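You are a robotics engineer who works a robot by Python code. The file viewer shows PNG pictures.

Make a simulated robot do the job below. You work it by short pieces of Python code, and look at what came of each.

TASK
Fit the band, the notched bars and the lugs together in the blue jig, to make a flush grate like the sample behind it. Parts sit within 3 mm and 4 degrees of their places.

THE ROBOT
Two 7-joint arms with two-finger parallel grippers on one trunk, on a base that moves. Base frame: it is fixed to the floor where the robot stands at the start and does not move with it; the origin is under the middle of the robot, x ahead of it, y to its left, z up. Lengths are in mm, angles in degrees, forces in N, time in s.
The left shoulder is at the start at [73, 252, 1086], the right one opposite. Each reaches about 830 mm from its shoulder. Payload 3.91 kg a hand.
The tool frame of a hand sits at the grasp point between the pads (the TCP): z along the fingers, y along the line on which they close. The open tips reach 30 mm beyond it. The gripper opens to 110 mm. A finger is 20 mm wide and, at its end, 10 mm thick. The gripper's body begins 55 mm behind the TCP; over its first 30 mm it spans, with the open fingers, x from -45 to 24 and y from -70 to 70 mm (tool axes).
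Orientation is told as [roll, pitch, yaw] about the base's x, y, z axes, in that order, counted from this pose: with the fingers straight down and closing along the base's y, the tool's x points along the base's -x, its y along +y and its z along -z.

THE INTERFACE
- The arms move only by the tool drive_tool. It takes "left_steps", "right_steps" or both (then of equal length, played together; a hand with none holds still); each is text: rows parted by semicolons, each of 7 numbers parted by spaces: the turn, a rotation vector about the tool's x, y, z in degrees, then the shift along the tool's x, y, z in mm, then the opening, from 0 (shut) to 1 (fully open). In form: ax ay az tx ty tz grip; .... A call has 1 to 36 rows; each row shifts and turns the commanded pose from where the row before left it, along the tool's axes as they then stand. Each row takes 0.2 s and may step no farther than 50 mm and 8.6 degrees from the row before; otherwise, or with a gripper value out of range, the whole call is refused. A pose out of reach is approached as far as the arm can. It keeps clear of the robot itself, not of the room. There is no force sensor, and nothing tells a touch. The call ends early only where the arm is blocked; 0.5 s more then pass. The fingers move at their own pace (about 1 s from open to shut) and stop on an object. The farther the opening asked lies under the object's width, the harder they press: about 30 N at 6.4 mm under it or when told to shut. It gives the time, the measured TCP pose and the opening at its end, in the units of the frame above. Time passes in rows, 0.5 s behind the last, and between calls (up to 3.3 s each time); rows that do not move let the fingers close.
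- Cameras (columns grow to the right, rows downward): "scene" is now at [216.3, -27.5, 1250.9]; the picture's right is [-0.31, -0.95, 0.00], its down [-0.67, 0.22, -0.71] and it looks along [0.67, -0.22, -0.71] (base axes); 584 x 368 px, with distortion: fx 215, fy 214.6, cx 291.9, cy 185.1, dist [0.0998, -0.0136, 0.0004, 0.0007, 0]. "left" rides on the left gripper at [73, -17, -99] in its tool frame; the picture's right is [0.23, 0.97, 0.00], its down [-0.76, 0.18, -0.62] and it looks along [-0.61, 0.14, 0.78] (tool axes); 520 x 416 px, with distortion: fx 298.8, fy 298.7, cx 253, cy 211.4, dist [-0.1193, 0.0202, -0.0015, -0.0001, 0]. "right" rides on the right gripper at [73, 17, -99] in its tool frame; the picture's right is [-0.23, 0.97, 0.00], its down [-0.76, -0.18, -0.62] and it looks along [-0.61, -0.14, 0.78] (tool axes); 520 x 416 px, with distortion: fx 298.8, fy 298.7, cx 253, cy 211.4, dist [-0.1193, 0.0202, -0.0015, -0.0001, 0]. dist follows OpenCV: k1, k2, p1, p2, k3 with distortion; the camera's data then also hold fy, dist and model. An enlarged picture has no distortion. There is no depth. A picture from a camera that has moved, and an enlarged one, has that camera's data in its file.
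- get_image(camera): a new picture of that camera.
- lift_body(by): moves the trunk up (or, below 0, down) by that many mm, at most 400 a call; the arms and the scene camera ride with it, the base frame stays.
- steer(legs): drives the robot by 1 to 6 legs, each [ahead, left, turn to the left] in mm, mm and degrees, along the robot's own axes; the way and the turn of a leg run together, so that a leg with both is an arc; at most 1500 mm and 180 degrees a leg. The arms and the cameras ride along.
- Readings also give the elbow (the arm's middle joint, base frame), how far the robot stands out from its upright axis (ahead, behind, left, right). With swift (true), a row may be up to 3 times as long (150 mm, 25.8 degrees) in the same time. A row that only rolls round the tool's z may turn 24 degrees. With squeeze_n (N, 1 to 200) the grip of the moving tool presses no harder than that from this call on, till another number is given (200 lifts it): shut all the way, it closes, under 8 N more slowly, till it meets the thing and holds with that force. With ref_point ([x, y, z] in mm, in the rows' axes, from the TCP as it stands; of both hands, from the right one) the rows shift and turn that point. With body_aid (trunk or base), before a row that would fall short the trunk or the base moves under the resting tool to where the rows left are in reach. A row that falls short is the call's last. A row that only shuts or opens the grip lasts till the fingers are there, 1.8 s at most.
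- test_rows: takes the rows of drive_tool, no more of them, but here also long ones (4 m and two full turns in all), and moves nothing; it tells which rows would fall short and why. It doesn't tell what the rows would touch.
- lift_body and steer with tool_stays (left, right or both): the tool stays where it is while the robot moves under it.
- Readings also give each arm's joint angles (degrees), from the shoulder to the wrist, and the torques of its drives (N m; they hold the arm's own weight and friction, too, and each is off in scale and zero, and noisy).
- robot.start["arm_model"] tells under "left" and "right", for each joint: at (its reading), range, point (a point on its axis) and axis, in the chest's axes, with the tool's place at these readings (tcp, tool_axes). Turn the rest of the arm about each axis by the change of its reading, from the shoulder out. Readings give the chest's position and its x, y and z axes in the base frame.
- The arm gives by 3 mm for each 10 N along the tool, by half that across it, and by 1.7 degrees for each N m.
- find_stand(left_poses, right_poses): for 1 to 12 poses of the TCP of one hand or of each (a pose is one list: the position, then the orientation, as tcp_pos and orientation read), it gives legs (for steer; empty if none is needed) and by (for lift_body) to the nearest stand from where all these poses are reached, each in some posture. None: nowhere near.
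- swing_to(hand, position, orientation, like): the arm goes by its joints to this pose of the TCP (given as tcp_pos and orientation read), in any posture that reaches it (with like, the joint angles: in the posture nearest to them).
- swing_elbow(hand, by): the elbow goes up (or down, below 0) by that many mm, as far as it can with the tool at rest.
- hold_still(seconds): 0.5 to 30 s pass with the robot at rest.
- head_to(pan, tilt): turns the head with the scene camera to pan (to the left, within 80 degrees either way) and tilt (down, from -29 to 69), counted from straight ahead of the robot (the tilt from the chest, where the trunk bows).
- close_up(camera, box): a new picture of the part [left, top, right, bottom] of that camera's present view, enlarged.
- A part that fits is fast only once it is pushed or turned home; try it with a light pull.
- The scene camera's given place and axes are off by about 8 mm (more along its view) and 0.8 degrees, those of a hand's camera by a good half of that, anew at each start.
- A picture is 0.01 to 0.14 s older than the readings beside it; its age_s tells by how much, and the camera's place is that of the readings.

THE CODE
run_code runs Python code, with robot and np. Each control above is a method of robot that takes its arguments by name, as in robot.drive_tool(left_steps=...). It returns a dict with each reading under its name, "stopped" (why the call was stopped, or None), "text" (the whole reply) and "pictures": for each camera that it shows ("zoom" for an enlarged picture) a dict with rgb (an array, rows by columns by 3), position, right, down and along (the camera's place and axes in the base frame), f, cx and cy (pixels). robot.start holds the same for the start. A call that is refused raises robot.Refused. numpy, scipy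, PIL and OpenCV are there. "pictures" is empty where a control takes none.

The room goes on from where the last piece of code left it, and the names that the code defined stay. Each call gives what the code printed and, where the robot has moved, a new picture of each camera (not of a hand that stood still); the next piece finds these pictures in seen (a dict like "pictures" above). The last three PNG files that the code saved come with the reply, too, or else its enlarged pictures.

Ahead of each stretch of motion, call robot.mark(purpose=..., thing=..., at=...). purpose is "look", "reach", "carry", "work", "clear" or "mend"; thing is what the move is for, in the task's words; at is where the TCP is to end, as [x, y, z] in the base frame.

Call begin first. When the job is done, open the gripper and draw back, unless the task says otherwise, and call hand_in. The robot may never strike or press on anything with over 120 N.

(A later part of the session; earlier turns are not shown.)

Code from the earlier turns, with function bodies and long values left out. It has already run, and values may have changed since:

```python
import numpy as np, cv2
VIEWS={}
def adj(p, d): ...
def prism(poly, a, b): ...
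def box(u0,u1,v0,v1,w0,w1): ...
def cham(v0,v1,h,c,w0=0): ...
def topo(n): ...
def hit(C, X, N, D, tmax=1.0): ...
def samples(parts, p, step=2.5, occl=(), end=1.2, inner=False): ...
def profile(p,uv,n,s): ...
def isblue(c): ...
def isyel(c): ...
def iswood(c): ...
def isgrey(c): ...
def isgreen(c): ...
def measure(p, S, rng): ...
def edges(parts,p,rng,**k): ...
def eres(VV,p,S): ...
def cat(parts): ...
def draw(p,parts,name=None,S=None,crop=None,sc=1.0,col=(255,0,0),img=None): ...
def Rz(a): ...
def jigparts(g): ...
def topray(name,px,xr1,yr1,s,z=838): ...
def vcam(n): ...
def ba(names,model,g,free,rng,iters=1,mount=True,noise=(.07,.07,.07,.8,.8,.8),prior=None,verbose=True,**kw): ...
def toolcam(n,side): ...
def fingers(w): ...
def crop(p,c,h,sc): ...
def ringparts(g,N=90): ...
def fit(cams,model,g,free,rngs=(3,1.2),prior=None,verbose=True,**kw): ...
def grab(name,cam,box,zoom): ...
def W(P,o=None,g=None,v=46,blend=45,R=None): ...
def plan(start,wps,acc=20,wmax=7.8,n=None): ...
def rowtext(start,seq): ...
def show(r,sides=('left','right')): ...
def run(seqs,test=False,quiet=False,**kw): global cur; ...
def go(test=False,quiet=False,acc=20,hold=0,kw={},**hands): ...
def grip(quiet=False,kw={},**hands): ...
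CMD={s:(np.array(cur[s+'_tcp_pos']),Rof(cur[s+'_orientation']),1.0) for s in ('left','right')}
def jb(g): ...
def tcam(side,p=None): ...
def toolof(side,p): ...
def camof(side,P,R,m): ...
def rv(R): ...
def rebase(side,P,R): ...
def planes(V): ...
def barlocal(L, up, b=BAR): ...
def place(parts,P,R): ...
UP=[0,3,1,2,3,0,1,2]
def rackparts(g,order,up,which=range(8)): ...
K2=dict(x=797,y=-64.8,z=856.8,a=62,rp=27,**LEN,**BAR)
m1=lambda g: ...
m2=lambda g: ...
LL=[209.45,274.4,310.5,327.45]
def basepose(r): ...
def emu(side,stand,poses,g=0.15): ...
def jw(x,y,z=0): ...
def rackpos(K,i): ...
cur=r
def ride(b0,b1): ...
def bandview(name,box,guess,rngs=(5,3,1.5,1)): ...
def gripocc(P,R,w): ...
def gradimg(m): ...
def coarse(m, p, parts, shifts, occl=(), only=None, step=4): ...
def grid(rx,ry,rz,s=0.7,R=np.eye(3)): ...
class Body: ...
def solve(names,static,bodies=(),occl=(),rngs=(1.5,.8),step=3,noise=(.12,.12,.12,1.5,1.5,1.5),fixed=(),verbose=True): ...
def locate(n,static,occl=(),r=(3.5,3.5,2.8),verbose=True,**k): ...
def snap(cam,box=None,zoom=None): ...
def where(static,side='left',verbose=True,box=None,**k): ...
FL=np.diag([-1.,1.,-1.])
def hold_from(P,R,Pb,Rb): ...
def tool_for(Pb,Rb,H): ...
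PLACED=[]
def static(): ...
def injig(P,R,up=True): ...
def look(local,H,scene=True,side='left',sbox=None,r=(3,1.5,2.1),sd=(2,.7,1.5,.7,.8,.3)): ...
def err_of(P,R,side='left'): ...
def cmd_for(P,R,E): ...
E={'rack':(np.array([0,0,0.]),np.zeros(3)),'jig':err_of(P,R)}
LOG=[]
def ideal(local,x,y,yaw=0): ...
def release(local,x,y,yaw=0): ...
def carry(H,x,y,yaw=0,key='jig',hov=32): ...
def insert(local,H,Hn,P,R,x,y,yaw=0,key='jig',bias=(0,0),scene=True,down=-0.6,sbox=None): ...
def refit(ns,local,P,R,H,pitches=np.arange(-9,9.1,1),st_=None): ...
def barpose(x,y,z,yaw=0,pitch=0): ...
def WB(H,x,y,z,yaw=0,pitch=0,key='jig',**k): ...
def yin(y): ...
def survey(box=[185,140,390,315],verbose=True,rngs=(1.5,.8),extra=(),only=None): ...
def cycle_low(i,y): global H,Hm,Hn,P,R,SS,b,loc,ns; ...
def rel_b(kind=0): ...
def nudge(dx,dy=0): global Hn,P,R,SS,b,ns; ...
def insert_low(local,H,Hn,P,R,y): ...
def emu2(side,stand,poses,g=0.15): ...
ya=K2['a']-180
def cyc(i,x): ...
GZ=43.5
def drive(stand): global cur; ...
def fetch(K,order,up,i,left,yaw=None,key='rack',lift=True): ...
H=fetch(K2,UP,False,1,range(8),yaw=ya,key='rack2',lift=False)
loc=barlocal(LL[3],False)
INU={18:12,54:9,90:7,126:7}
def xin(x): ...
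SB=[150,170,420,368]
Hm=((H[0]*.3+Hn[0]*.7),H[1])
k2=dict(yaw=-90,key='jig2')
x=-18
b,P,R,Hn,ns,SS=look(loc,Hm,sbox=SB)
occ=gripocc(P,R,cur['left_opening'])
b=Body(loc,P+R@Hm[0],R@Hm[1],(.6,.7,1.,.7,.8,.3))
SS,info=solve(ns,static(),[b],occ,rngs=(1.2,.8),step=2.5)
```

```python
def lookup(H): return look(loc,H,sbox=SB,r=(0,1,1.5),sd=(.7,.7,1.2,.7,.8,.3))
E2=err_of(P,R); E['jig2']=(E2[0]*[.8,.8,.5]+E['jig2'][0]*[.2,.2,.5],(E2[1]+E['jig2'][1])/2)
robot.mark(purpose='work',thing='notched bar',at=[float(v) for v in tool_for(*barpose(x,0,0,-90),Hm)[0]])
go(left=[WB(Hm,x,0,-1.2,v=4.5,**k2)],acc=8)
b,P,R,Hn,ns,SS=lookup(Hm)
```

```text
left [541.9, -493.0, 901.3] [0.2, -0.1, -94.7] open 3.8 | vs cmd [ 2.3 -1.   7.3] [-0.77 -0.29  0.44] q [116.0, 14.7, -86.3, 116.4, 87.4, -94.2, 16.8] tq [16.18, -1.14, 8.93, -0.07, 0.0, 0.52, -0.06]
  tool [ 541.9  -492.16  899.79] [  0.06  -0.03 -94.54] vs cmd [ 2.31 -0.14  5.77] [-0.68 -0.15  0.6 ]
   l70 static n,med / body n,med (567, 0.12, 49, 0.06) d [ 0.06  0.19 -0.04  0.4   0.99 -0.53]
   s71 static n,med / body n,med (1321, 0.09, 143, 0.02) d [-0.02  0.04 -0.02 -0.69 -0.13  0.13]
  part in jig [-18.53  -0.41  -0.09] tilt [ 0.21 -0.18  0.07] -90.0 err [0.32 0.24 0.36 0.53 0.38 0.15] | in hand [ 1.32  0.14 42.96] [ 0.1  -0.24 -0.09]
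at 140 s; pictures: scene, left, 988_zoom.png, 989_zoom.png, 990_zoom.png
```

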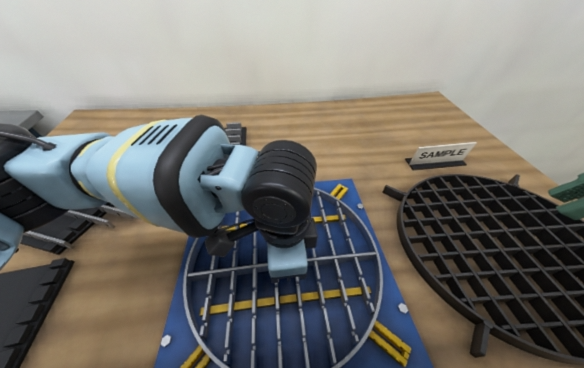

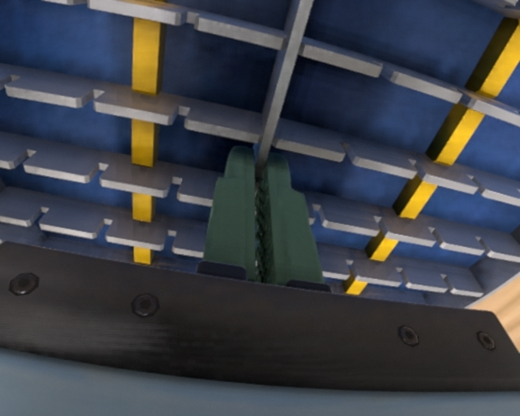

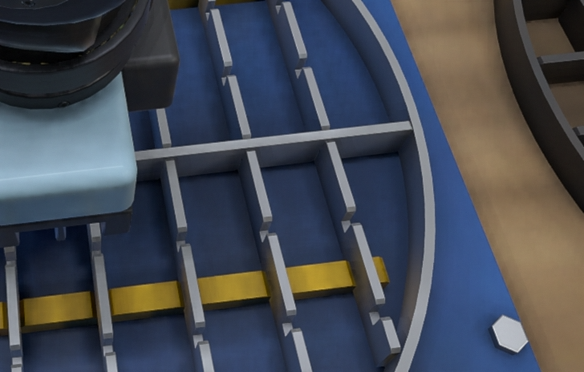

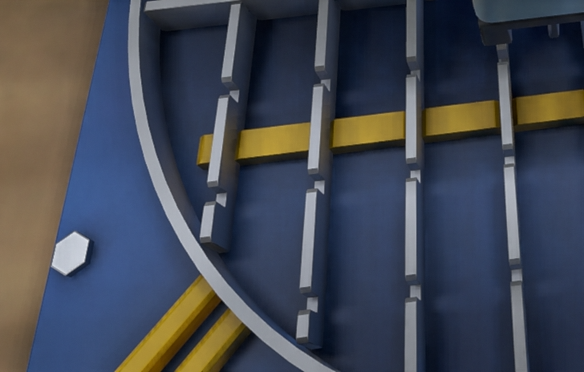

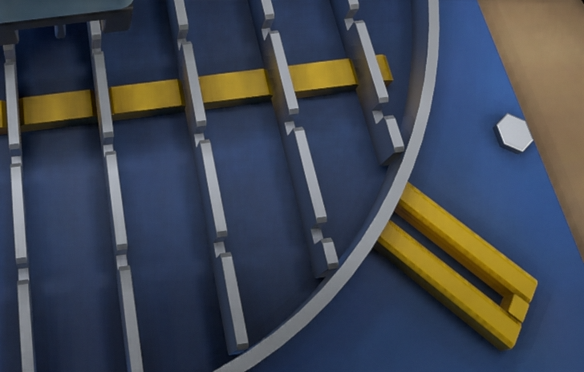

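```python
def approach_up(i,x,left,surv=True):
    global loc,H,b,P,R,Hn,ns,SS
    assert {126:0,90:1,54:2,18:3}[abs(x)]==UP[i]
    H=fetch(K2,UP,False,i,left,yaw=ya,key='rack2')
    if surv: survey(box=[150,170,420,368])
    loc=barlocal(LL[UP[i]],False)
    carry(H,xin(x),0,yaw=-90,key='jig2',hov=31.5)
    b,P,R,Hn,ns,SS=look(loc,H,sbox=SB,r=(0,1,1.5),sd=(1.,.7,1.2,.7,.8,.3))
def insert_up(x,dx=0,dy=0):
    global b,P,R,Hn,ns,SS,Hm
    p,a,k=injig(b.P,b.R)
    assert abs(p[1])<3 and abs(p[0]-xin(x))<4.5 and abs(p[2]-31.5)<4 and np.abs(a).max()<1.2 and np.abs(Hn[0]-H[0]).max()<1.3
    E2=err_of(P,R); LOG.append(('jig2',x,E2)); E0=E['jig2']
    E['jig2']=(E2[0]*[.75,.75,.6]+E0[0]*[.25,.25,.4],E2[1]*.6+E0[1]*.4)
    Hm=((H[0]*.3+Hn[0]*.7),H[1]); Hm[0][1]=Hn[0][1]/2
    robot.mark(purpose='carry',thing='notched bar',at=[float(v) for v in tool_for(*barpose(x,0,0,-90),Hm)[0]])
    go(left=[WB(Hm,xin(x),dy,28.5,v=4,blend=1,**k2),WB(Hm,xin(x),dy,20.5,v=5,blend=1.5,**k2),WB(Hm,x+dx,dy,18,v=5,blend=1.5,**k2),WB(Hm,x+dx,dy,-1.2,v=4.5,**k2)],acc=8)
    b,P,R,Hn,ns,SS=lookup(Hm)
def rel_b():
    p,a,k=injig(b.P,b.R); assert abs(p[2])<1.3 and abs(a[1])<.8, (p,a)
    release(loc,p[0],p[1],k+a[2])
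rel_b()
approach_up(0,-126,[0,2,3,4,5,6,7])
for i,n in enumerate(ns): draw(vcam(n),static()+b.parts(),'ab'[i]+'.png',S=SS[n],sc=.8 if i==0 else 1.1)
```

```text
left [714.6, -19.1, 901.4] [-0.1, 0.3, -118.5] open 16.9 | vs cmd [ 0.3 -0.1  2.1] [-0.17  0.05  0.08] q [108.0, 80.1, -74.5, 100.5, 88.2, -93.2, -88.5] tq [11.69, 1.54, 9.41, -0.39, -0.01, 0.21, 0.0]
   l72 static n,med / body n,med (416, 0.04, 0, None) d [ 0.02 -0.02 -0.07  0.08  1.02 -0.41]
  tool [713.06 -17.95 899.66] [  -0.07    0.14 -118.49] vs cmd [-1.21  1.1   0.33] [-0.33  0.1   0.09]
  grasp error along, across, up [-1.76 -1.12 -0.24]
   band [-0.13  0.21  0.02] [-0.03  0.02  4.68] 0.0 err [0.03 0.03 0.05] [(648, 0.04)]
   part 1 [ -0.24 -54.05  -0.25] [-0.07  0.04 -0.12] -0.0 err [0.11 0.08 0.23] [(160, 0.05)]
   part 2 [  -0.06 -126.01   -0.04] [-0.05  0.14 -0.04] -0.0 err [0.15 0.12 0.27] [(94, 0.05)]
   part 3 [ -0.2  -18.13  -0.1 ] [-0.15  0.06 -0.14] -0.0 err [0.14 0.05 0.27] [(185, 0.07)]
   part 4 [ -0.09 -89.91  -0.13] [-0.05  0.08  0.17] 0.0 err [0.12 0.09 0.24] [(129, 0.04)]
   part 5 [-0.93 53.88 -0.09] [0.12 0.09 0.09] 0.0 err [0.14 0.08 0.27] [(137, 0.06)]
   part 6 [ -0.52 125.77  -0.11] [ 0.05  0.15 -0.  ] -0.0 err [0.16 0.12 0.27] [(85, 0.05)]
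   part 7 [-0.12 18.41 -0.04] [0.13 0.02 0.09] 0.0 err [0.34 0.13 0.29] [(225, 0.36)]
   part 8 [-0.42 89.89 -0.11] [0.02 0.14 0.18] 0.0 err [0.12 0.1  0.25] [(113, 0.04)]
   part 9 [-18.67  -0.42  -0.09] [-0.    0.    0.11] -90.0 err [0.29 0.13 0.24] [(139, 0.03)]
left [443.9, -484.1, 930.2] [-0.1, 0.2, -94.8] open 3.3 | vs cmd [ 4.6 -3.3  3.5] [-0.62  0.    0.34] q [122.9, 8.1, -84.8, 129.4, 95.5, -93.0, 36.8] tq [14.22, -1.28, 8.42, -1.02, -0.06, 0.32, 0.03]
  tool [ 443.24 -483.3   931.47] [ -0.16   0.15 -94.82] vs cmd [ 3.98 -2.51  4.82] [-0.67  0.06  0.32]
   l74 static n,med / body n,med (881, 0.12, 63, 0.03) d [-0.16  0.09  0.04  0.66  2.34 -1.48]
   s75 static n,med / body n,med (798, 0.06, 81, 0.08) d [-0.02  0.02 -0.   -0.46 -0.19 -0.01]
  part in jig [-117.51   -2.77   31.18] tilt [ 0.17 -0.05 -0.03] -90.0 err [0.25 0.11 0.78 0.21 0.47 0.07] | in hand [-1.91  0.27 43.44] [ 0.31 -0.21  0.09]
at 149 s; pictures: scene, left, a.png, b.png
```

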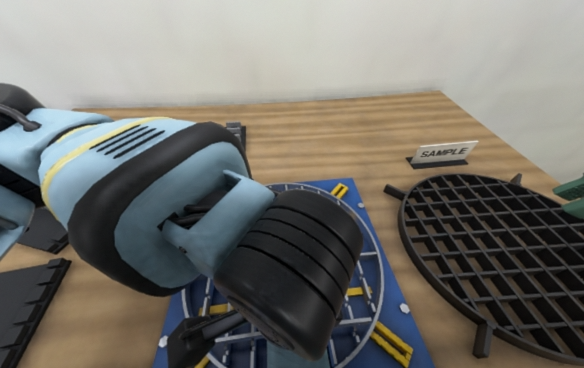

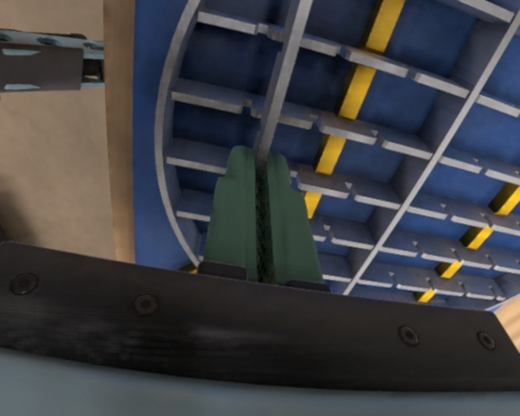

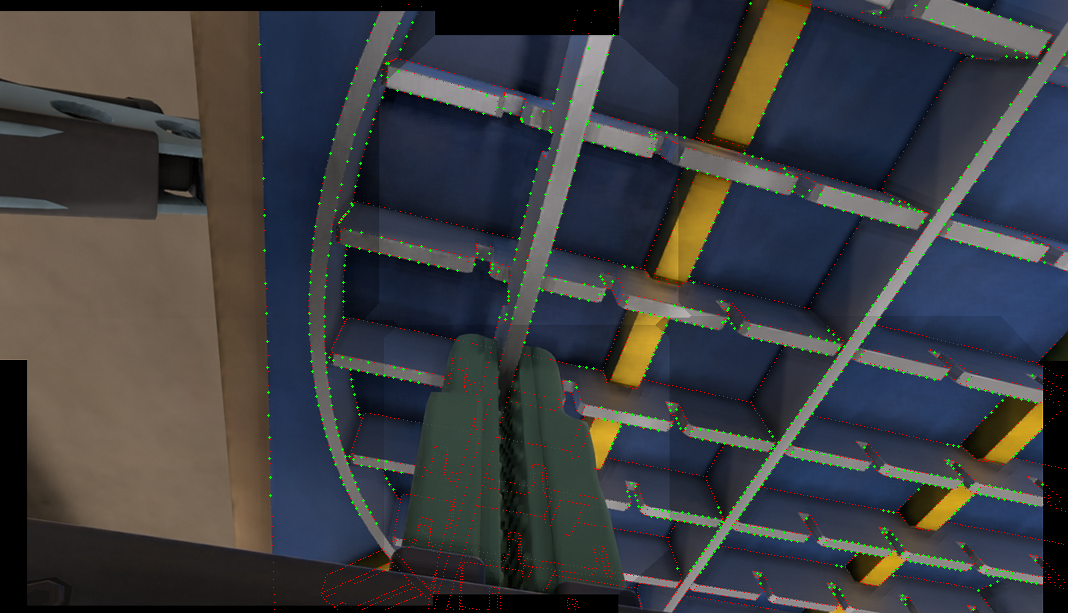

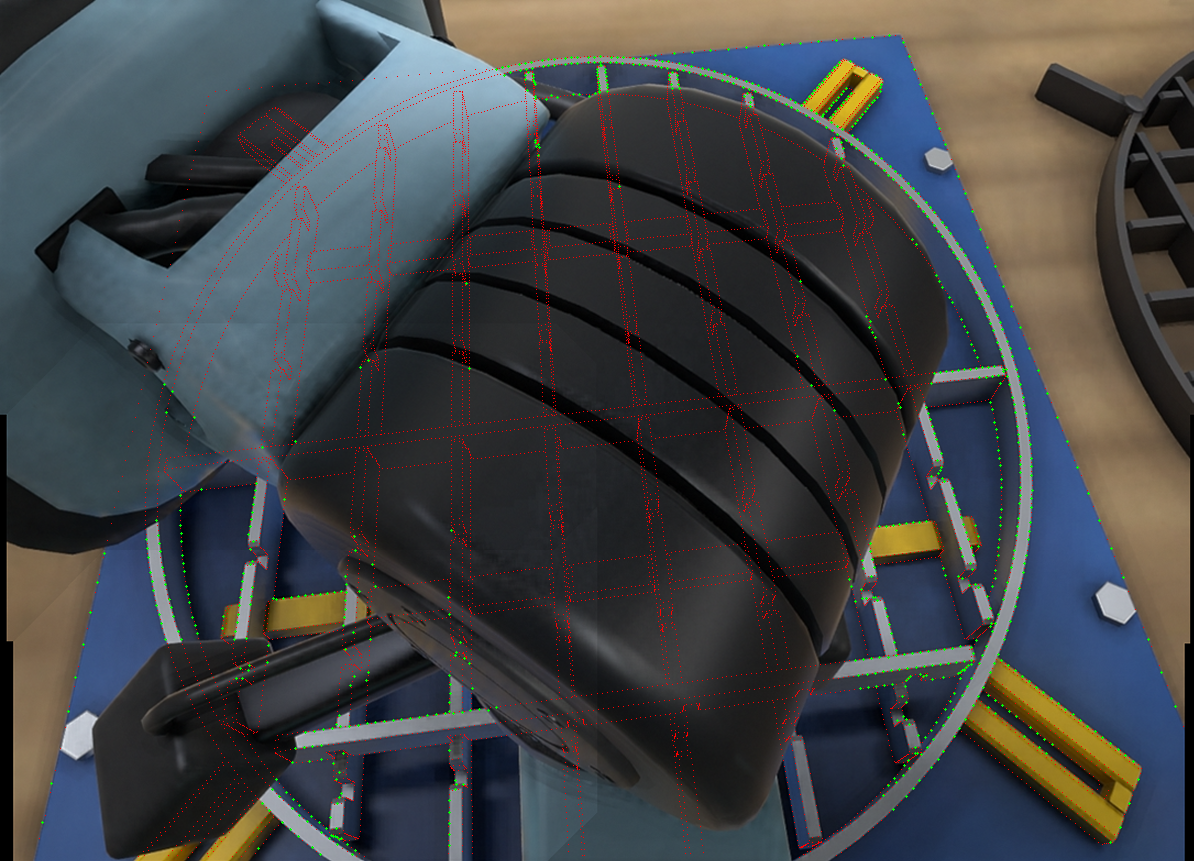

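```python
E['jig2']=(E['jig2'][0]*.5+err_of(P,R)[0]*.5,E['jig2'][1])
insert_up(-126,dx=-.2)
```

```text
left [434.3, -480.5, 900.7] [0.0, 0.1, -94.8] open 3.3 | vs cmd [ 3.3 -2.8  6.5] [-0.71 -0.01  0.27] q [120.0, 7.7, -88.9, 131.3, 90.2, -91.3, 38.8] tq [12.68, -2.37, 6.77, -0.31, 0.59, 0.55, -0.04]
  tool [ 434.51 -479.75  899.72] [  0.02   0.11 -94.77] vs cmd [ 3.52 -2.06  5.52] [-0.71 -0.03  0.29]
   l76 static n,med / body n,med (577, 0.16, 37, 0.03) d [-0.14  0.05  0.09  0.49 -0.06  0.54]
   s77 static n,med / body n,med (1283, 0.1, 35, 0.07) d [ 0.01 -0.    0.01 -0.27 -0.01  0.11]
  part in jig [-126.4     0.15   -1.  ] tilt [ 0.08 -0.11 -0.1 ] -90.0 err [0.42 0.23 0.97 0.56 0.71 0.1 ] | in hand [-1.84  0.22 43.89] [ 0.06 -0.19  0.  ]
at 151 s; pictures: scene, left, 1039_zoom.png, 1040_zoom.png, 1041_zoom.png
```

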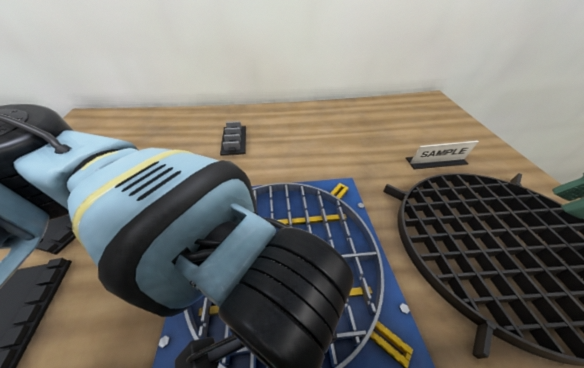

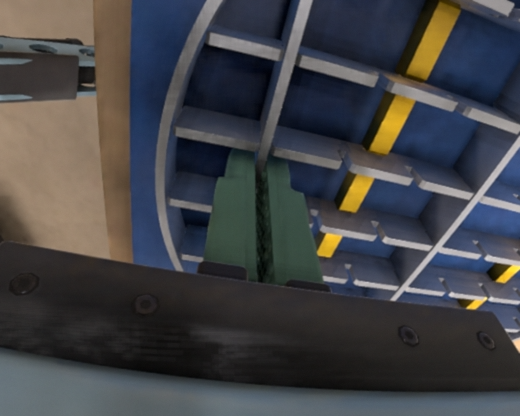

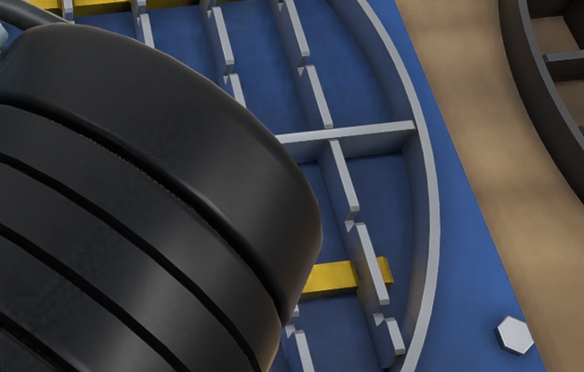

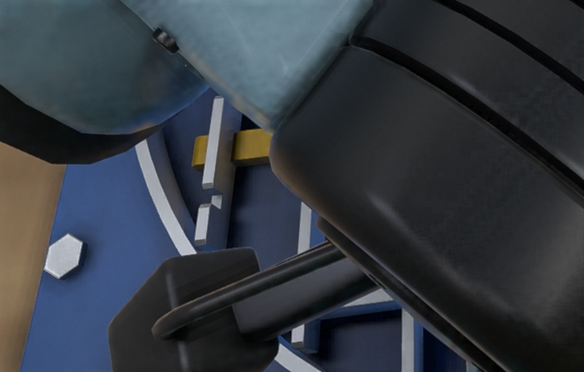

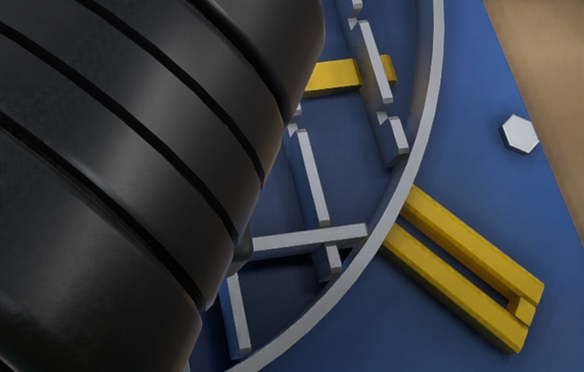

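```python
rel_b()
E['jig2']=(np.array([3.3,-1.4,5.0]),np.array([-.7,-.03,.33]))
E['rack2']=(np.array([-1.1,0,.4]),np.array([-.4,.1,.2]))
approach_up(2,-90,[2,3,4,5,6,7])
insert_up(-90,dx=-.3)
```

```text
left [760.7, -45.3, 901.6] [0.1, -0.1, -117.9] open 17.5 | vs cmd [-1.2  0.2  2.1] [-0.54  0.06  0.5 ] q [112.8, 70.9, -78.7, 91.1, 87.6, -93.6, -88.1] tq [13.49, 0.39, 8.77, -0.14, -0.06, 0.36, 0.0]
   l78 static n,med / body n,med (494, 0.04, 0, None) d [-0.01 -0.03 -0.1   0.15  0.92 -0.92]
  tool [760.42 -44.68 900.27] [   0.03   -0.21 -117.92] vs cmd [-1.48  0.85  0.77] [-0.6   0.18  0.48]
  grasp error along, across, up [-0.57 -0.74  0.37]
   band [-0.24  0.16 -0.07] [ 0.   -0.04  4.68] 0.0 err [0.03 0.03 0.05] [(647, 0.04)]
   part 1 [ -0.18 -54.05  -0.21] [-0.03  0.   -0.1 ] -0.0 err [0.11 0.08 0.22] [(143, 0.04)]
   part 2 [   0.03 -126.01   -0.07] [-0.06  0.1  -0.03] -0.0 err [0.15 0.12 0.26] [(93, 0.04)]
   part 3 [ -0.27 -18.57  -0.  ] [-0.09  0.   -0.2 ] -0.0 err [0.39 0.16 0.29] [(228, 0.47)]
   part 4 [ -0.27 -89.85  -0.13] [-0.06  0.06  0.09] 0.0 err [0.11 0.09 0.23] [(132, 0.05)]
   part 5 [-0.72 53.94 -0.09] [0.15 0.05 0.1 ] 0.0 err [0.14 0.07 0.27] [(138, 0.06)]
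   part 6 [ -0.48 125.72  -0.09] [0.08 0.13 0.03] 0.0 err [0.15 0.12 0.27] [(90, 0.05)]
   part 7 [-0.25 18.46 -0.02] [0.14 0.01 0.1 ] 0.0 err [0.34 0.13 0.29] [(237, 0.37)]
   part 8 [-0.36 89.9  -0.06] [0.   0.09 0.16] 0.0 err [0.12 0.09 0.25] [(113, 0.05)]
   part 9 [-18.66  -0.35  -0.03] [-0.02  0.01  0.11] -90.0 err [0.31 0.13 0.25] [(138, 0.03)]
   part 10 [-126.61   -0.33   -0.07] [0.01 0.   0.04] -90.0 err [0.17 0.08 0.27] [(96, 0.03)]
left [477.4, -487.0, 932.8] [0.1, -0.3, -94.6] open 3.7 | vs cmd [ 2.8 -3.8  5.6] [-0.8  -0.12  0.41] q [123.3, 11.4, -84.2, 125.8, 95.3, -93.5, 30.1] tq [14.63, -0.46, 8.21, -1.24, -0.06, 0.36, -0.08]
  tool [ 477.2  -485.43  931.89] [  0.09  -0.42 -94.58] vs cmd [ 2.62 -2.19  4.68] [-0.91 -0.1   0.43]
   l80 static n,med / body n,med (1076, 0.11, 72, 0.05) d [-0.05  0.03 -0.03  2.21  0.69 -1.27]
   s81 static n,med / body n,med (1084, 0.08, 157, 0.09) d [ 0.01  0.03 -0.04 -0.81 -0.03  0.06]
  part in jig [-83.32  -1.03  30.72] tilt [ 0.25 -0.32  0.09] -90.0 err [0.14 0.07 0.32 0.17 0.24 0.06] | in hand [-0.42  0.24 44.33] [ 0.15  0.09 -0.02]
left [471.3, -485.5, 901.8] [0.2, 0.1, -94.5] open 3.7 | vs cmd [ 3.6 -3.5  6.8] [-0.53 -0.31  0.57] q [120.4, 11.0, -88.0, 127.1, 90.5, -91.9, 31.5] tq [14.49, -0.73, 8.03, -0.48, -0.05, 0.24, -0.01]
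  tool [ 470.64 -484.13  900.84] [  0.15  -0.07 -94.66] vs cmd [ 2.92 -2.11  5.82] [-0.7  -0.24  0.41]
   l82 static n,med / body n,med (709, 0.13, 32, 0.02) d [-0.05  0.05  0.11  0.35  1.97 -0.1 ]
   s83 static n,med / body n,med (1149, 0.07, 74, 0.05) d [ 0.01  0.   -0.   -0.33 -0.04  0.01]
  part in jig [-89.88   0.1   -0.31] tilt [0.21 0.31 0.11] -90.0 err [0.44 0.22 0.83 0.41 0.46 0.1 ] | in hand [-0.33  0.25 44.29] [0.04 0.36 0.08]
at 163 s; pictures: scene, left, 1089_zoom.png, 1090_zoom.png, 1091_zoom.png
```

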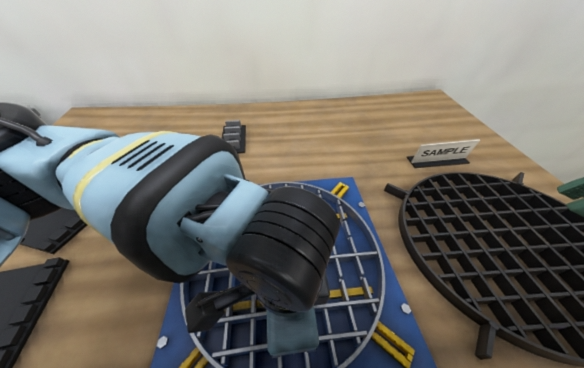

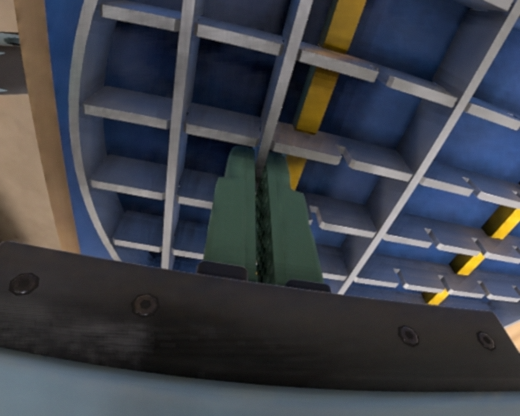

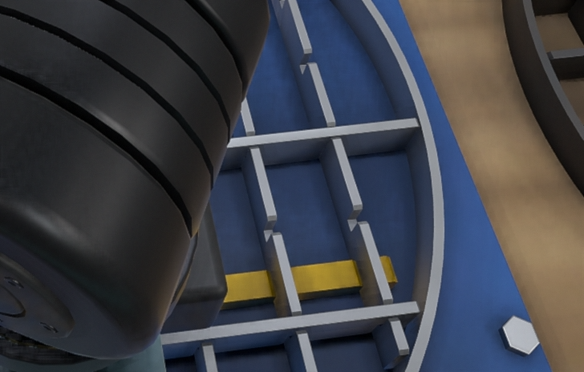

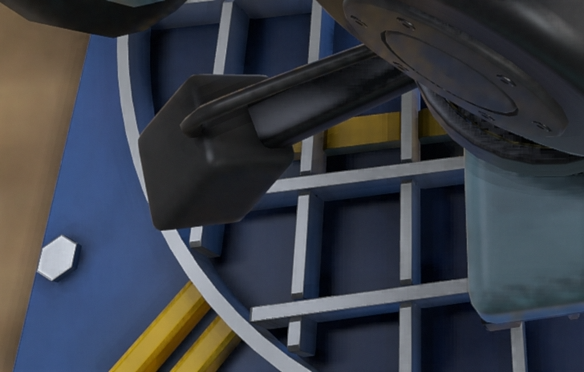

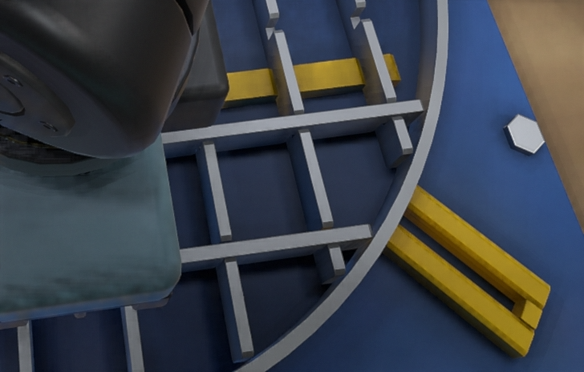

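```python
rel_b()
E['jig2']=(np.array([2.7,-1.1,5.0]),np.array([-.72,-.12,.43]))
E['rack2']=(np.array([-1.3,0.4,.6]),np.array([-.5,.12,.35]))
approach_up(3,-54,[3,4,5,6,7],surv=False)
insert_up(-54,dx=-.3)
```

```text
left [788.3, -57.3, 900.4] [0.2, 0.1, -118.4] open 17.2 | vs cmd [2.4 1.4 1.1] [-0.51 -0.1   0.14] q [114.6, 65.9, -80.0, 85.3, 86.9, -93.8, -89.3] tq [15.07, -0.23, 8.89, -0.16, -0.04, 0.35, -0.03]
   l84 static n,med / body n,med (454, 0.04, 0, None) d [ 0.03 -0.09 -0.01 -0.96 -0.03  0.1 ]
  tool [786.68 -57.39 899.92] [  -0.01    0.14 -118.34] vs cmd [0.78 1.29 0.62] [-0.38  0.06  0.2 ]
  grasp error along, across, up [-1.77  1.42  0.02]
   l85 static n,med / body n,med (467, 0.04, 0, None) d [ 0.04 -0.04 -0.06  0.43  0.61 -0.84]
  tool [784.85 -58.97 899.79] [   0.16    0.16 -118.39] vs cmd [1.04 0.61 0.51] [-0.44 -0.1   0.16]
  grasp error along, across, up [ 0.48  0.55 -0.11]
left [516.6, -490.5, 929.7] [0.2, 0.4, -95.0] open 3.1 | vs cmd [ 3.6 -2.8  3. ] [-0.5  -0.34  0.11] q [122.4, 13.5, -85.2, 120.0, 94.0, -94.1, 21.8] tq [16.92, -0.46, 9.49, -0.86, 0.11, 0.22, -0.05]
  tool [ 516.44 -489.04  929.97] [  0.11   0.33 -94.95] vs cmd [ 3.46 -1.35  3.25] [-0.56 -0.24  0.16]
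   l86 static n,med / body n,med (1135, 0.13, 73, 0.06) d [-0.08  0.   -0.02  0.92  1.07 -0.61]
   s87 static n,med / body n,med (1416, 0.08, 252, 0.04) d [-0.02 -0.01 -0.   -0.25 -0.25 -0.02]
  part in jig [-43.81   0.2   29.59] tilt [ 0.5   0.27 -0.2 ] -90.0 err [0.13 0.07 0.23 0.13 0.17 0.06] | in hand [ 0.65  0.31 43.54] [ 0.39 -0.06  0.06]
left [506.1, -489.5, 900.4] [0.1, 0.2, -94.7] open 3.1 | vs cmd [ 3.1 -2.6  5.2] [-0.59 -0.3   0.25] q [119.5, 13.1, -88.2, 121.9, 89.8, -92.2, 24.3] tq [14.76, -1.39, 8.5, 0.08, 0.59, 0.47, -0.06]
  tool [ 505.71 -488.64  900.36] [  0.12   0.13 -94.58] vs cmd [ 2.75 -1.72  5.18] [-0.66 -0.31  0.37]
   l88 static n,med / body n,med (736, 0.2, 67, 0.04) d [-0.17  0.19  0.1  -0.03  2.08 -0.12]
   s89 static n,med / body n,med (1275, 0.1, 173, 0.05) d [-0.05 -0.02  0.02 -0.06 -0.39  0.18]
  part in jig [-54.63  -0.35   0.15] tilt [0.4  0.03 0.1 ] -90.0 err [0.25 0.14 0.46 0.24 0.37 0.11] | in hand [ 0.75  0.21 43.3 ] [ 0.25 -0.08 -0.03]
at 175 s; pictures: scene, left, 1138_zoom.png, 1139_zoom.png, 1140_zoom.png
```

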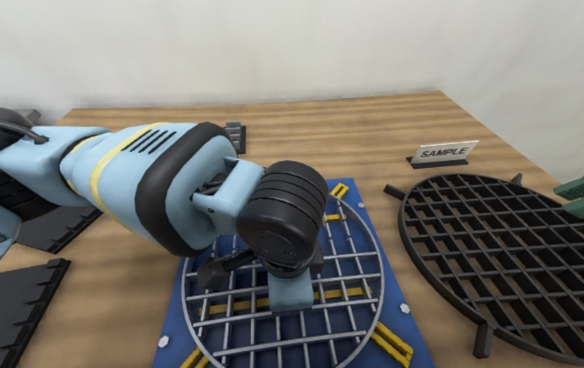

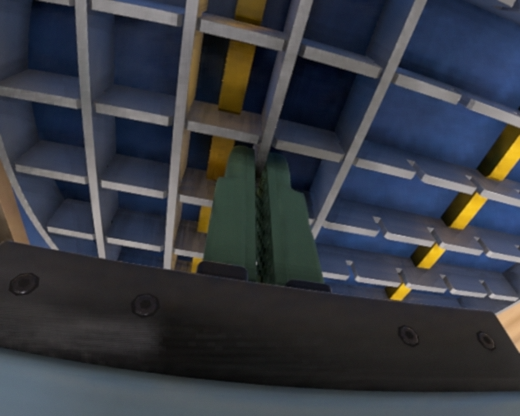

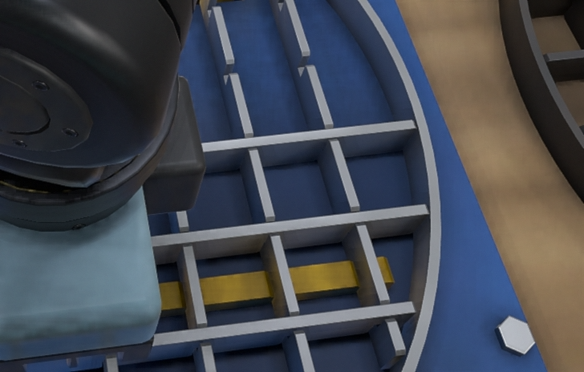

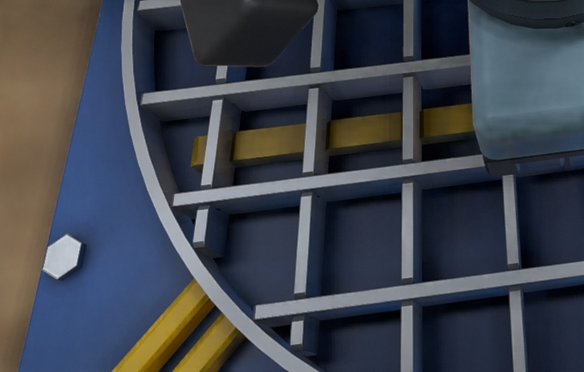

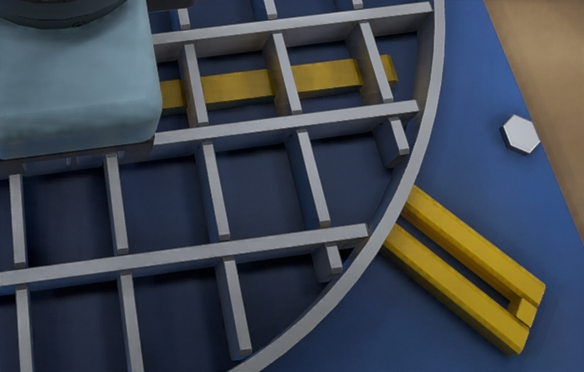

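```python
rel_b()
E['jig2']=(np.array([2.6,0,4.8]),np.array([-.65,-.15,.35]))
E['rack2']=(np.array([0.3,0.9,.6]),np.array([-.45,.05,.25]))
approach_up(4,18,[4,5,6,7],surv=True)
insert_up(18,dx=-.3)
```

```text
left [808.8, -70.2, 900.0] [0.0, 0.3, -117.9] open 17.4 | vs cmd [0.7 1.7 0.7] [-0.19 -0.09  0.55] q [116.3, 61.4, -82.1, 80.0, 87.0, -93.5, -89.7] tq [16.4, 0.33, 8.8, -0.09, -0.04, 0.35, 0.05]
   l90 static n,med / body n,med (394, 0.04, 0, None) d [ 0.03 -0.11 -0.05 -0.45 -0.04  0.09]
  tool [807.65 -70.78 899.62] [  -0.31    0.16 -117.93] vs cmd [-0.44  1.16  0.32] [-0.16  0.25  0.51]
  grasp error along, across, up [ 0.12 -0.77 -0.28]
   band [-0.22  0.09  0.01] [0.03 0.04 4.68] 0.0 err [0.03 0.03 0.05] [(631, 0.03)]
   part 1 [ -0.24 -54.12  -0.19] [-0.05  0.08 -0.09] -0.0 err [0.1  0.08 0.22] [(143, 0.05)]
   part 2 [  -0.11 -125.99   -0.1 ] [-0.07  0.11 -0.04] -0.0 err [0.16 0.12 0.27] [(90, 0.05)]
   part 3 [ -0.36 -18.73  -0.01] [-0.1   0.02 -0.17] -0.0 err [0.44 0.17 0.3 ] [(240, 0.53)]
   part 4 [ -0.2  -89.89  -0.13] [-0.07  0.1   0.1 ] 0.0 err [0.11 0.09 0.23] [(123, 0.06)]
   part 5 [-0.65 53.98 -0.06] [0.14 0.1  0.06] 0.0 err [0.14 0.07 0.26] [(141, 0.06)]
   part 6 [ -0.86 125.77  -0.07] [ 0.06  0.13 -0.03] -0.0 err [0.15 0.12 0.27] [(86, 0.04)]
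   part 7 [-0.45 18.48 -0.03] [0.15 0.03 0.07] 0.0 err [0.33 0.13 0.29] [(230, 0.37)]
   part 8 [-0.7  89.98 -0.11] [0.05 0.09 0.12] 0.0 err [0.12 0.1  0.24] [(113, 0.04)]
   part 9 [-18.56  -0.31  -0.01] [-0.02  0.01  0.1 ] -90.0 err [0.3  0.13 0.25] [(126, 0.03)]
   part 10 [-126.53   -0.34   -0.03] [-0.02  0.04  0.05] -90.0 err [0.19 0.08 0.27] [(95, 0.03)]
   part 11 [-90.11   0.59  -0.04] [0.01 0.03 0.18] -90.0 err [0.23 0.1  0.26] [(107, 0.02)]
   part 12 [-54.67  -0.48  -0.2 ] [0.08 0.05 0.17] -90.0 err [0.14 0.09 0.24] [(224, 0.05)]
left [566.1, -495.3, 931.1] [0.0, 0.3, -94.9] open 3.7 | vs cmd [ 2.2 -2.7  4.4] [-0.51 -0.16  0.13] q [122.3, 15.1, -84.7, 112.4, 93.3, -95.1, 12.7] tq [17.74, -1.11, 9.49, -0.71, 0.06, 0.23, -0.05]
  tool [ 565.07 -493.81  930.73] [  0.05   0.3  -94.68] vs cmd [ 1.14 -1.22  3.99] [-0.51 -0.21  0.34]
   l92 static n,med / body n,med (1156, 0.14, 61, 0.03) d [-0.06 -0.03 -0.14  1.12  0.74 -0.54]
   s93 static n,med / body n,med (1978, 0.07, 209, 0.03) d [-0.09  0.03 -0.02 -0.56 -0.8   0.3 ]
  part in jig [ 4.89 -0.66 31.06] tilt [0.24 0.27 0.02] -90.0 err [0.15 0.08 0.17 0.15 0.15 0.07] | in hand [ 0.57  0.22 42.83] [ 0.19 -0.03  0.02]
left [578.3, -495.6, 899.9] [0.0, 0.2, -94.7] open 3.7 | vs cmd [ 1.7 -2.6  5.6] [-0.52 -0.19  0.33] q [119.1, 15.8, -87.1, 110.5, 89.3, -93.1, 10.0] tq [18.0, -1.5, 8.87, -0.61, 0.07, -0.06, -0.03]
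  tool [ 578.41 -494.03  899.73] [ -0.09   0.17 -94.65] vs cmd [ 1.85 -1.02  5.46] [-0.54 -0.1   0.38]
   l94 static n,med / body n,med (713, 0.15, 43, 0.05) d [-0.07  0.05 -0.01  0.09  0.97 -0.36]
   s95 static n,med / body n,med (2089, 0.11, 109, 0.03) d [-0.04  0.01 -0.05 -0.61 -0.43  0.14]
  part in jig [18.05  0.16  0.66] tilt [0.15 0.11 0.07] -90.0 err [0.32 0.26 0.32 0.55 0.34 0.17] | in hand [ 0.61  0.15 42.23] [ 0.25 -0.06  0.04]
at 186 s; pictures: scene, left, 1188_zoom.png, 1189_zoom.png, 1190_zoom.png
```

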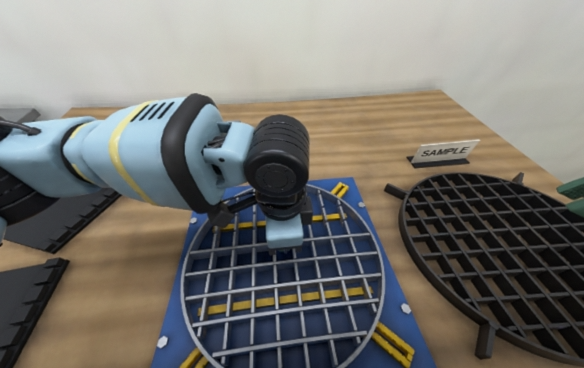

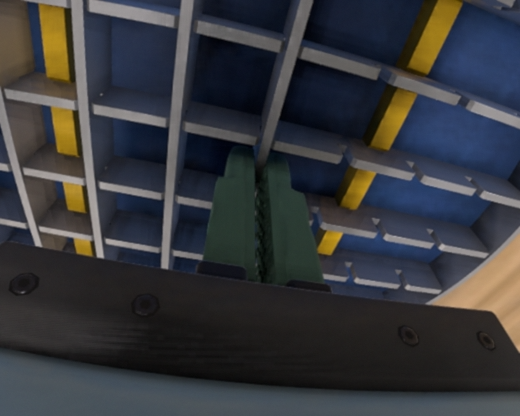

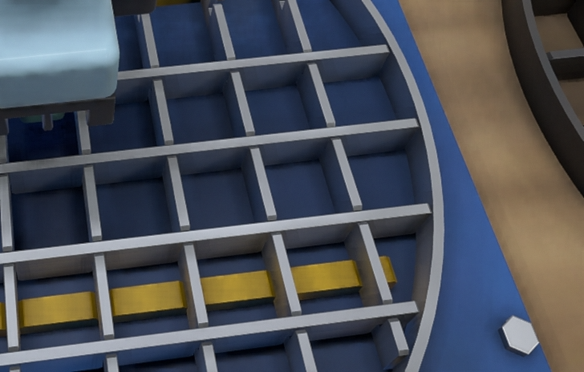

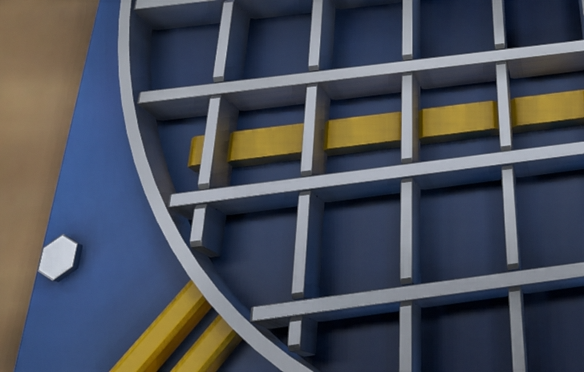

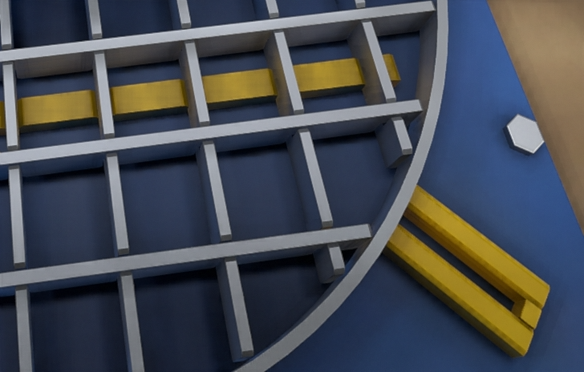

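```python
rel_b()
E['jig2']=(np.array([1.2,0.3,4.3]),np.array([-.5,-.1,.35]))
E['rack2']=(np.array([0.0,1.1,.4]),np.array([-.3,.15,.35]))
approach_up(5,126,[5,6,7],surv=True)
insert_up(126,dx=-.3)
```

```text
left [832.0, -84.0, 901.9] [0.4, 0.1, -118.1] open 16.8 | vs cmd [-0.2  0.9  2.4] [-0.4  -0.25  0.44] q [115.2, 56.4, -80.7, 73.4, 85.7, -93.4, -91.7] tq [17.28, 0.13, 8.56, 0.09, -0.08, 0.35, 0.01]
   l96 static n,med / body n,med (287, 0.03, 0, None) d [ 0.04 -0.06 -0.03  0.46  0.58 -0.16]
  tool [831.21 -83.64 900.58] [   0.11    0.12 -118.2 ] vs cmd [-0.97  1.25  1.08] [-0.25 -0.01  0.34]
  grasp error along, across, up [ 0.32 -0.92  0.68]
   band [-0.28  0.07 -0.01] [-0.01 -0.    4.68] 0.0 err [0.03 0.03 0.05] [(625, 0.03)]
   part 1 [ -0.16 -54.11  -0.14] [-0.08  0.06 -0.06] -0.0 err [0.11 0.08 0.23] [(143, 0.05)]
   part 2 [  -0.09 -126.     -0.07] [-0.07  0.09 -0.03] -0.0 err [0.16 0.12 0.27] [(92, 0.04)]
   part 3 [ -0.32 -18.75  -0.01] [-0.1   0.01 -0.11] -0.0 err [0.49 0.19 0.3 ] [(238, 0.59)]
   part 4 [ -0.12 -89.91  -0.12] [-0.08  0.09  0.11] 0.0 err [0.12 0.09 0.25] [(120, 0.05)]
   part 5 [-0.35 54.   -0.09] [0.15 0.06 0.09] 0.0 err [0.14 0.07 0.27] [(139, 0.05)]
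   part 6 [ -0.57 125.78  -0.05] [0.06 0.15 0.04] 0.0 err [0.16 0.12 0.27] [(93, 0.05)]
   part 7 [-0.33 18.47 -0.02] [0.14 0.02 0.09] 0.0 err [0.33 0.12 0.29] [(231, 0.36)]
   part 8 [-0.41 89.99 -0.11] [0.09 0.06 0.14] 0.0 err [0.12 0.09 0.25] [(114, 0.05)]
   part 9 [-18.63  -0.35  -0.04] [-0.01 -0.01  0.13] -90.0 err [0.3  0.13 0.25] [(126, 0.03)]
   part 10 [-126.6    -0.45   -0.04] [-0.    0.01  0.06] -90.0 err [0.19 0.09 0.27] [(93, 0.03)]
   part 11 [-90.2    0.55  -0.02] [0.   0.01 0.2 ] -90.0 err [0.22 0.1  0.25] [(114, 0.02)]
   part 12 [-54.54  -0.34  -0.23] [0.12 0.08 0.1 ] -90.0 err [0.13 0.08 0.24] [(235, 0.05)]
   part 13 [18.03 -0.05 -0.05] [ 0.   -0.02  0.1 ] -90.0 err [0.28 0.14 0.23] [(118, 0.01)]
left [681.8, -504.1, 933.6] [-0.2, 0.2, -95.0] open 3.5 | vs cmd [ 3.9 -1.8  5.4] [-0.4   0.09  0.03] q [121.3, 13.9, -84.4, 89.2, 90.5, -96.0, -9.5] tq [20.41, -1.39, 9.47, -0.5, -0.02, 0.28, 0.02]
  tool [ 681.69 -502.08  931.98] [ -0.31   0.12 -94.78] vs cmd [3.75 0.23 3.77] [-0.47  0.21  0.26]
   l98 static n,med / body n,med (607, 0.09, 74, 0.04) d [ 0.02  0.03 -0.26 -0.17 -0.9   0.26]
   s99 static n,med / body n,med (2949, 0.09, 137, 0.06) d [-0.07  0.   -0.04 -0.38 -0.59  0.07]
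  part in jig [121.52   0.29  31.51] tilt [ 0.07  0.1  -0.14] -90.0 err [0.08 0.11 0.15 0.2  0.16 0.13] | in hand [ 0.39  0.2  43.64] [ 0.39 -0.02 -0.05]
left [685.1, -504.6, 901.3] [0.5, 0.0, -94.9] open 3.5 | vs cmd [ 2.5 -1.7  5.8] [-0.65 -0.4   0.07] q [118.4, 14.0, -86.0, 89.1, 87.2, -93.4, -10.0] tq [19.59, -0.9, 9.32, 0.08, -0.05, 0.39, -0.07]
  tool [ 685.4  -502.86  900.47] [  0.22  -0.01 -94.79] vs cmd [2.81 0.05 5.01] [-0.63 -0.12  0.19]
   l100 static n,med / body n,med (402, 0.15, 42, 0.02) d [-0.05 -0.02 -0.17  0.76  0.14 -0.6 ]
   s101 static n,med / body n,med (2946, 0.09, 86, 0.06) d [-0.06  0.   -0.05 -0.52 -0.55  0.16]
  part in jig [125.78  -0.32   0.24] tilt [ 0.85 -0.02 -0.08] -90.0 err [0.25 0.21 0.23 0.34 0.25 0.19] | in hand [ 0.31  0.3  43.36] [ 0.65 -0.01  0.01]
at 196 s; pictures: scene, left, 1238_zoom.png, 1239_zoom.png, 1240_zoom.png
```

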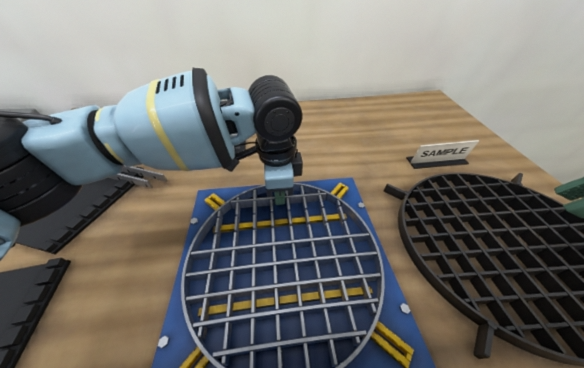

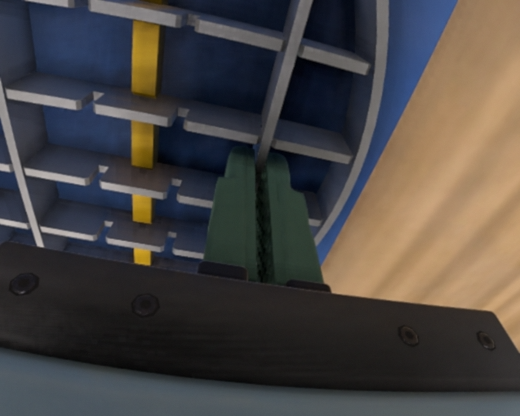

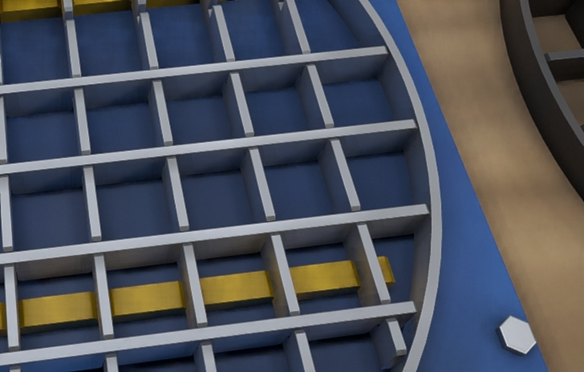

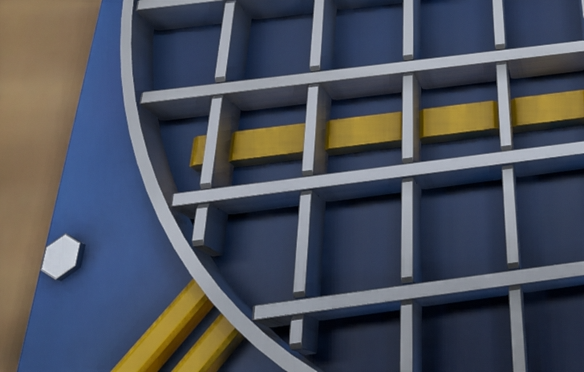

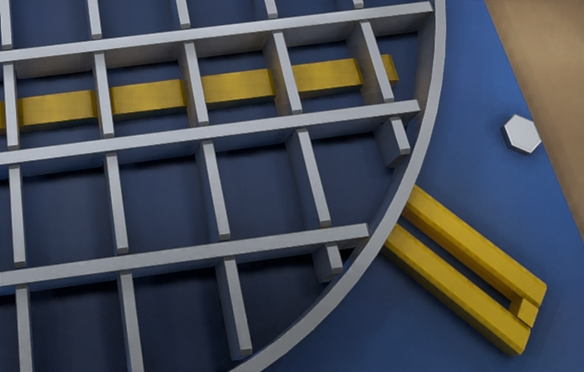

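```python
print(cur['time'],cur['left_tcp_pos'],cur['left_opening'],len(PLACED),injig(b.P,b.R),CMD['left'][0],CMD['left'][2])
r=robot.get_image(camera='left'); print(r['text']); print(r['pictures']['left']['position'],VIEWS[ns[0]]['m']['position'])
```

```text
196.3 [685.1, -504.6, 901.3] 3.5 13 (array([125.78028469,  -0.32147611,   0.24252657]), array([ 0.84554035, -0.01846338, -0.07907503]), np.float64(-90.0)) [ 682.59283338 -502.90852773  895.45456147] 0.0
taken
[ 673.5 -429.   998.8] [ 673.5 -429.   998.8]
at 196 s; pictures: none, as the robot has not moved
```

```python
rel_b()
E['jig2']=(np.array([2.6,-0.2,4.4]),np.array([-.55,-.05,.25]))
E['rack2']=(np.array([-0.5,1.2,.7]),np.array([-.27,.08,.35]))
approach_up(6,90,[6,7],surv=True)
insert_up(90,dx=-.3)
```

```text
left [857.3, -97.3, 901.8] [0.5, 0.2, -118.5] open 17.5 | vs cmd [0.8 0.4 2.6] [-0.33 -0.45  0.04] q [117.8, 51.1, -83.2, 65.5, 86.4, -92.8, -94.2] tq [18.86, -0.03, 8.03, 0.05, 0.01, 0.31, 0.0]
   l102 static n,med / body n,med (176, 0.02, 0, None) d [ 0.01 -0.01 -0.06 -0.03  0.97  0.11]
  tool [856.5  -96.7  901.13] [   0.37    0.   -118.36] vs cmd [0.03 1.05 1.93] [-0.44 -0.24  0.19]
  grasp error along, across, up [-0.12  0.54  1.23]
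   band [-0.29  0.09  0.04] [-0.01  0.01  4.68] 0.0 err [0.03 0.03 0.05] [(606, 0.03)]
   part 1 [ -0.18 -54.09  -0.09] [-0.09  0.06 -0.05] -0.0 err [0.1  0.08 0.22] [(141, 0.04)]
   part 2 [  -0.1  -126.01   -0.06] [-0.08  0.08 -0.01] -0.0 err [0.16 0.12 0.27] [(94, 0.05)]
   part 3 [ -0.26 -18.73  -0.01] [-0.09  0.01 -0.06] -0.0 err [0.49 0.2  0.3 ] [(233, 0.62)]
   part 4 [ -0.19 -90.03  -0.07] [-0.1   0.06  0.02] 0.0 err [0.11 0.09 0.23] [(130, 0.05)]
   part 5 [-0.39 54.01 -0.08] [0.14 0.07 0.09] 0.0 err [0.14 0.07 0.27] [(145, 0.06)]
   part 6 [ -0.52 125.81  -0.05] [0.07 0.11 0.03] 0.0 err [0.16 0.12 0.27] [(92, 0.04)]
   part 7 [-0.3  18.42 -0.02] [0.15 0.02 0.07] 0.0 err [0.32 0.12 0.29] [(228, 0.35)]
   part 8 [-0.42 89.91 -0.11] [0.06 0.08 0.09] 0.0 err [0.11 0.1  0.24] [(122, 0.05)]
   part 9 [-18.62  -0.37  -0.02] [-0.01 -0.    0.14] -90.0 err [0.3  0.13 0.25] [(127, 0.03)]
   part 10 [-126.59   -0.36   -0.05] [-0.01  0.03  0.08] -90.0 err [0.2  0.08 0.27] [(96, 0.03)]
   part 11 [-90.18   0.46  -0.06] [ 0.01 -0.03  0.19] -90.0 err [0.23 0.1  0.26] [(115, 0.02)]
   part 12 [-54.53  -0.31  -0.23] [0.13 0.01 0.08] -90.0 err [0.13 0.08 0.24] [(236, 0.05)]
   part 13 [18.03 -0.03 -0.05] [-0.   0.   0.1] -90.0 err [0.28 0.14 0.23] [(119, 0.01)]
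   part 14 [125.62  -0.33  -0.03] [ 0.1   0.02 -0.07] -90.0 err [0.21 0.21 0.26] [(122, 0.05)]
left [644.2, -499.7, 933.7] [0.2, 0.0, -94.6] open 3.5 | vs cmd [ 3.5 -1.3  5. ] [-0.57 -0.25  0.33] q [121.6, 15.4, -84.6, 98.0, 91.4, -95.5, -1.9] tq [20.12, -1.25, 9.78, -0.58, 0.09, 0.17, 0.01]
  tool [ 643.23 -498.61  932.67] [  0.01  -0.01 -94.44] vs cmd [ 2.53 -0.17  4.01] [-0.56 -0.06  0.49]
   l104 static n,med / body n,med (907, 0.09, 77, 0.04) d [-0.05  0.08 -0.13  1.36 -0.   -0.6 ]
   s105 static n,med / body n,med (2806, 0.08, 217, 0.04) d [-0.07  0.   -0.04 -0.51 -0.65  0.15]
  part in jig [83.11 -0.1  31.05] tilt [0.15 0.04 0.24] -90.0 err [0.08 0.08 0.12 0.14 0.12 0.09] | in hand [-0.22  0.19 44.8 ] [ 0.13  0.05 -0.01]
left [649.9, -497.9, 902.2] [0.2, 0.1, -94.6] open 3.5 | vs cmd [2.5 1.  6. ] [-0.48 -0.27  0.47] q [119.3, 15.6, -87.4, 97.2, 88.8, -92.5, -3.1] tq [19.63, -1.53, 9.11, -0.88, -0.02, 0.09, -0.03]
  tool [ 649.53 -498.64  901.58] [  0.05  -0.01 -94.49] vs cmd [2.18 0.28 5.34] [-0.58 -0.12  0.58]
   l106 static n,med / body n,med (674, 0.11, 53, 0.03) d [-0.13  0.04 -0.18  1.54  0.42  0.02]
   s107 static n,med / body n,med (2829, 0.08, 122, 0.05) d [-0.07  0.   -0.03 -0.45 -0.65  0.13]
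  part in jig [89.51  0.37  0.35] tilt [0.43 0.01 0.14] -90.0 err [0.17 0.18 0.19 0.36 0.19 0.13] | in hand [-0.23  0.24 44.4 ] [ 0.39  0.03 -0.06]
at 207 s; pictures: scene, left, 1289_zoom.png, 1290_zoom.png, 1291_zoom.png
```

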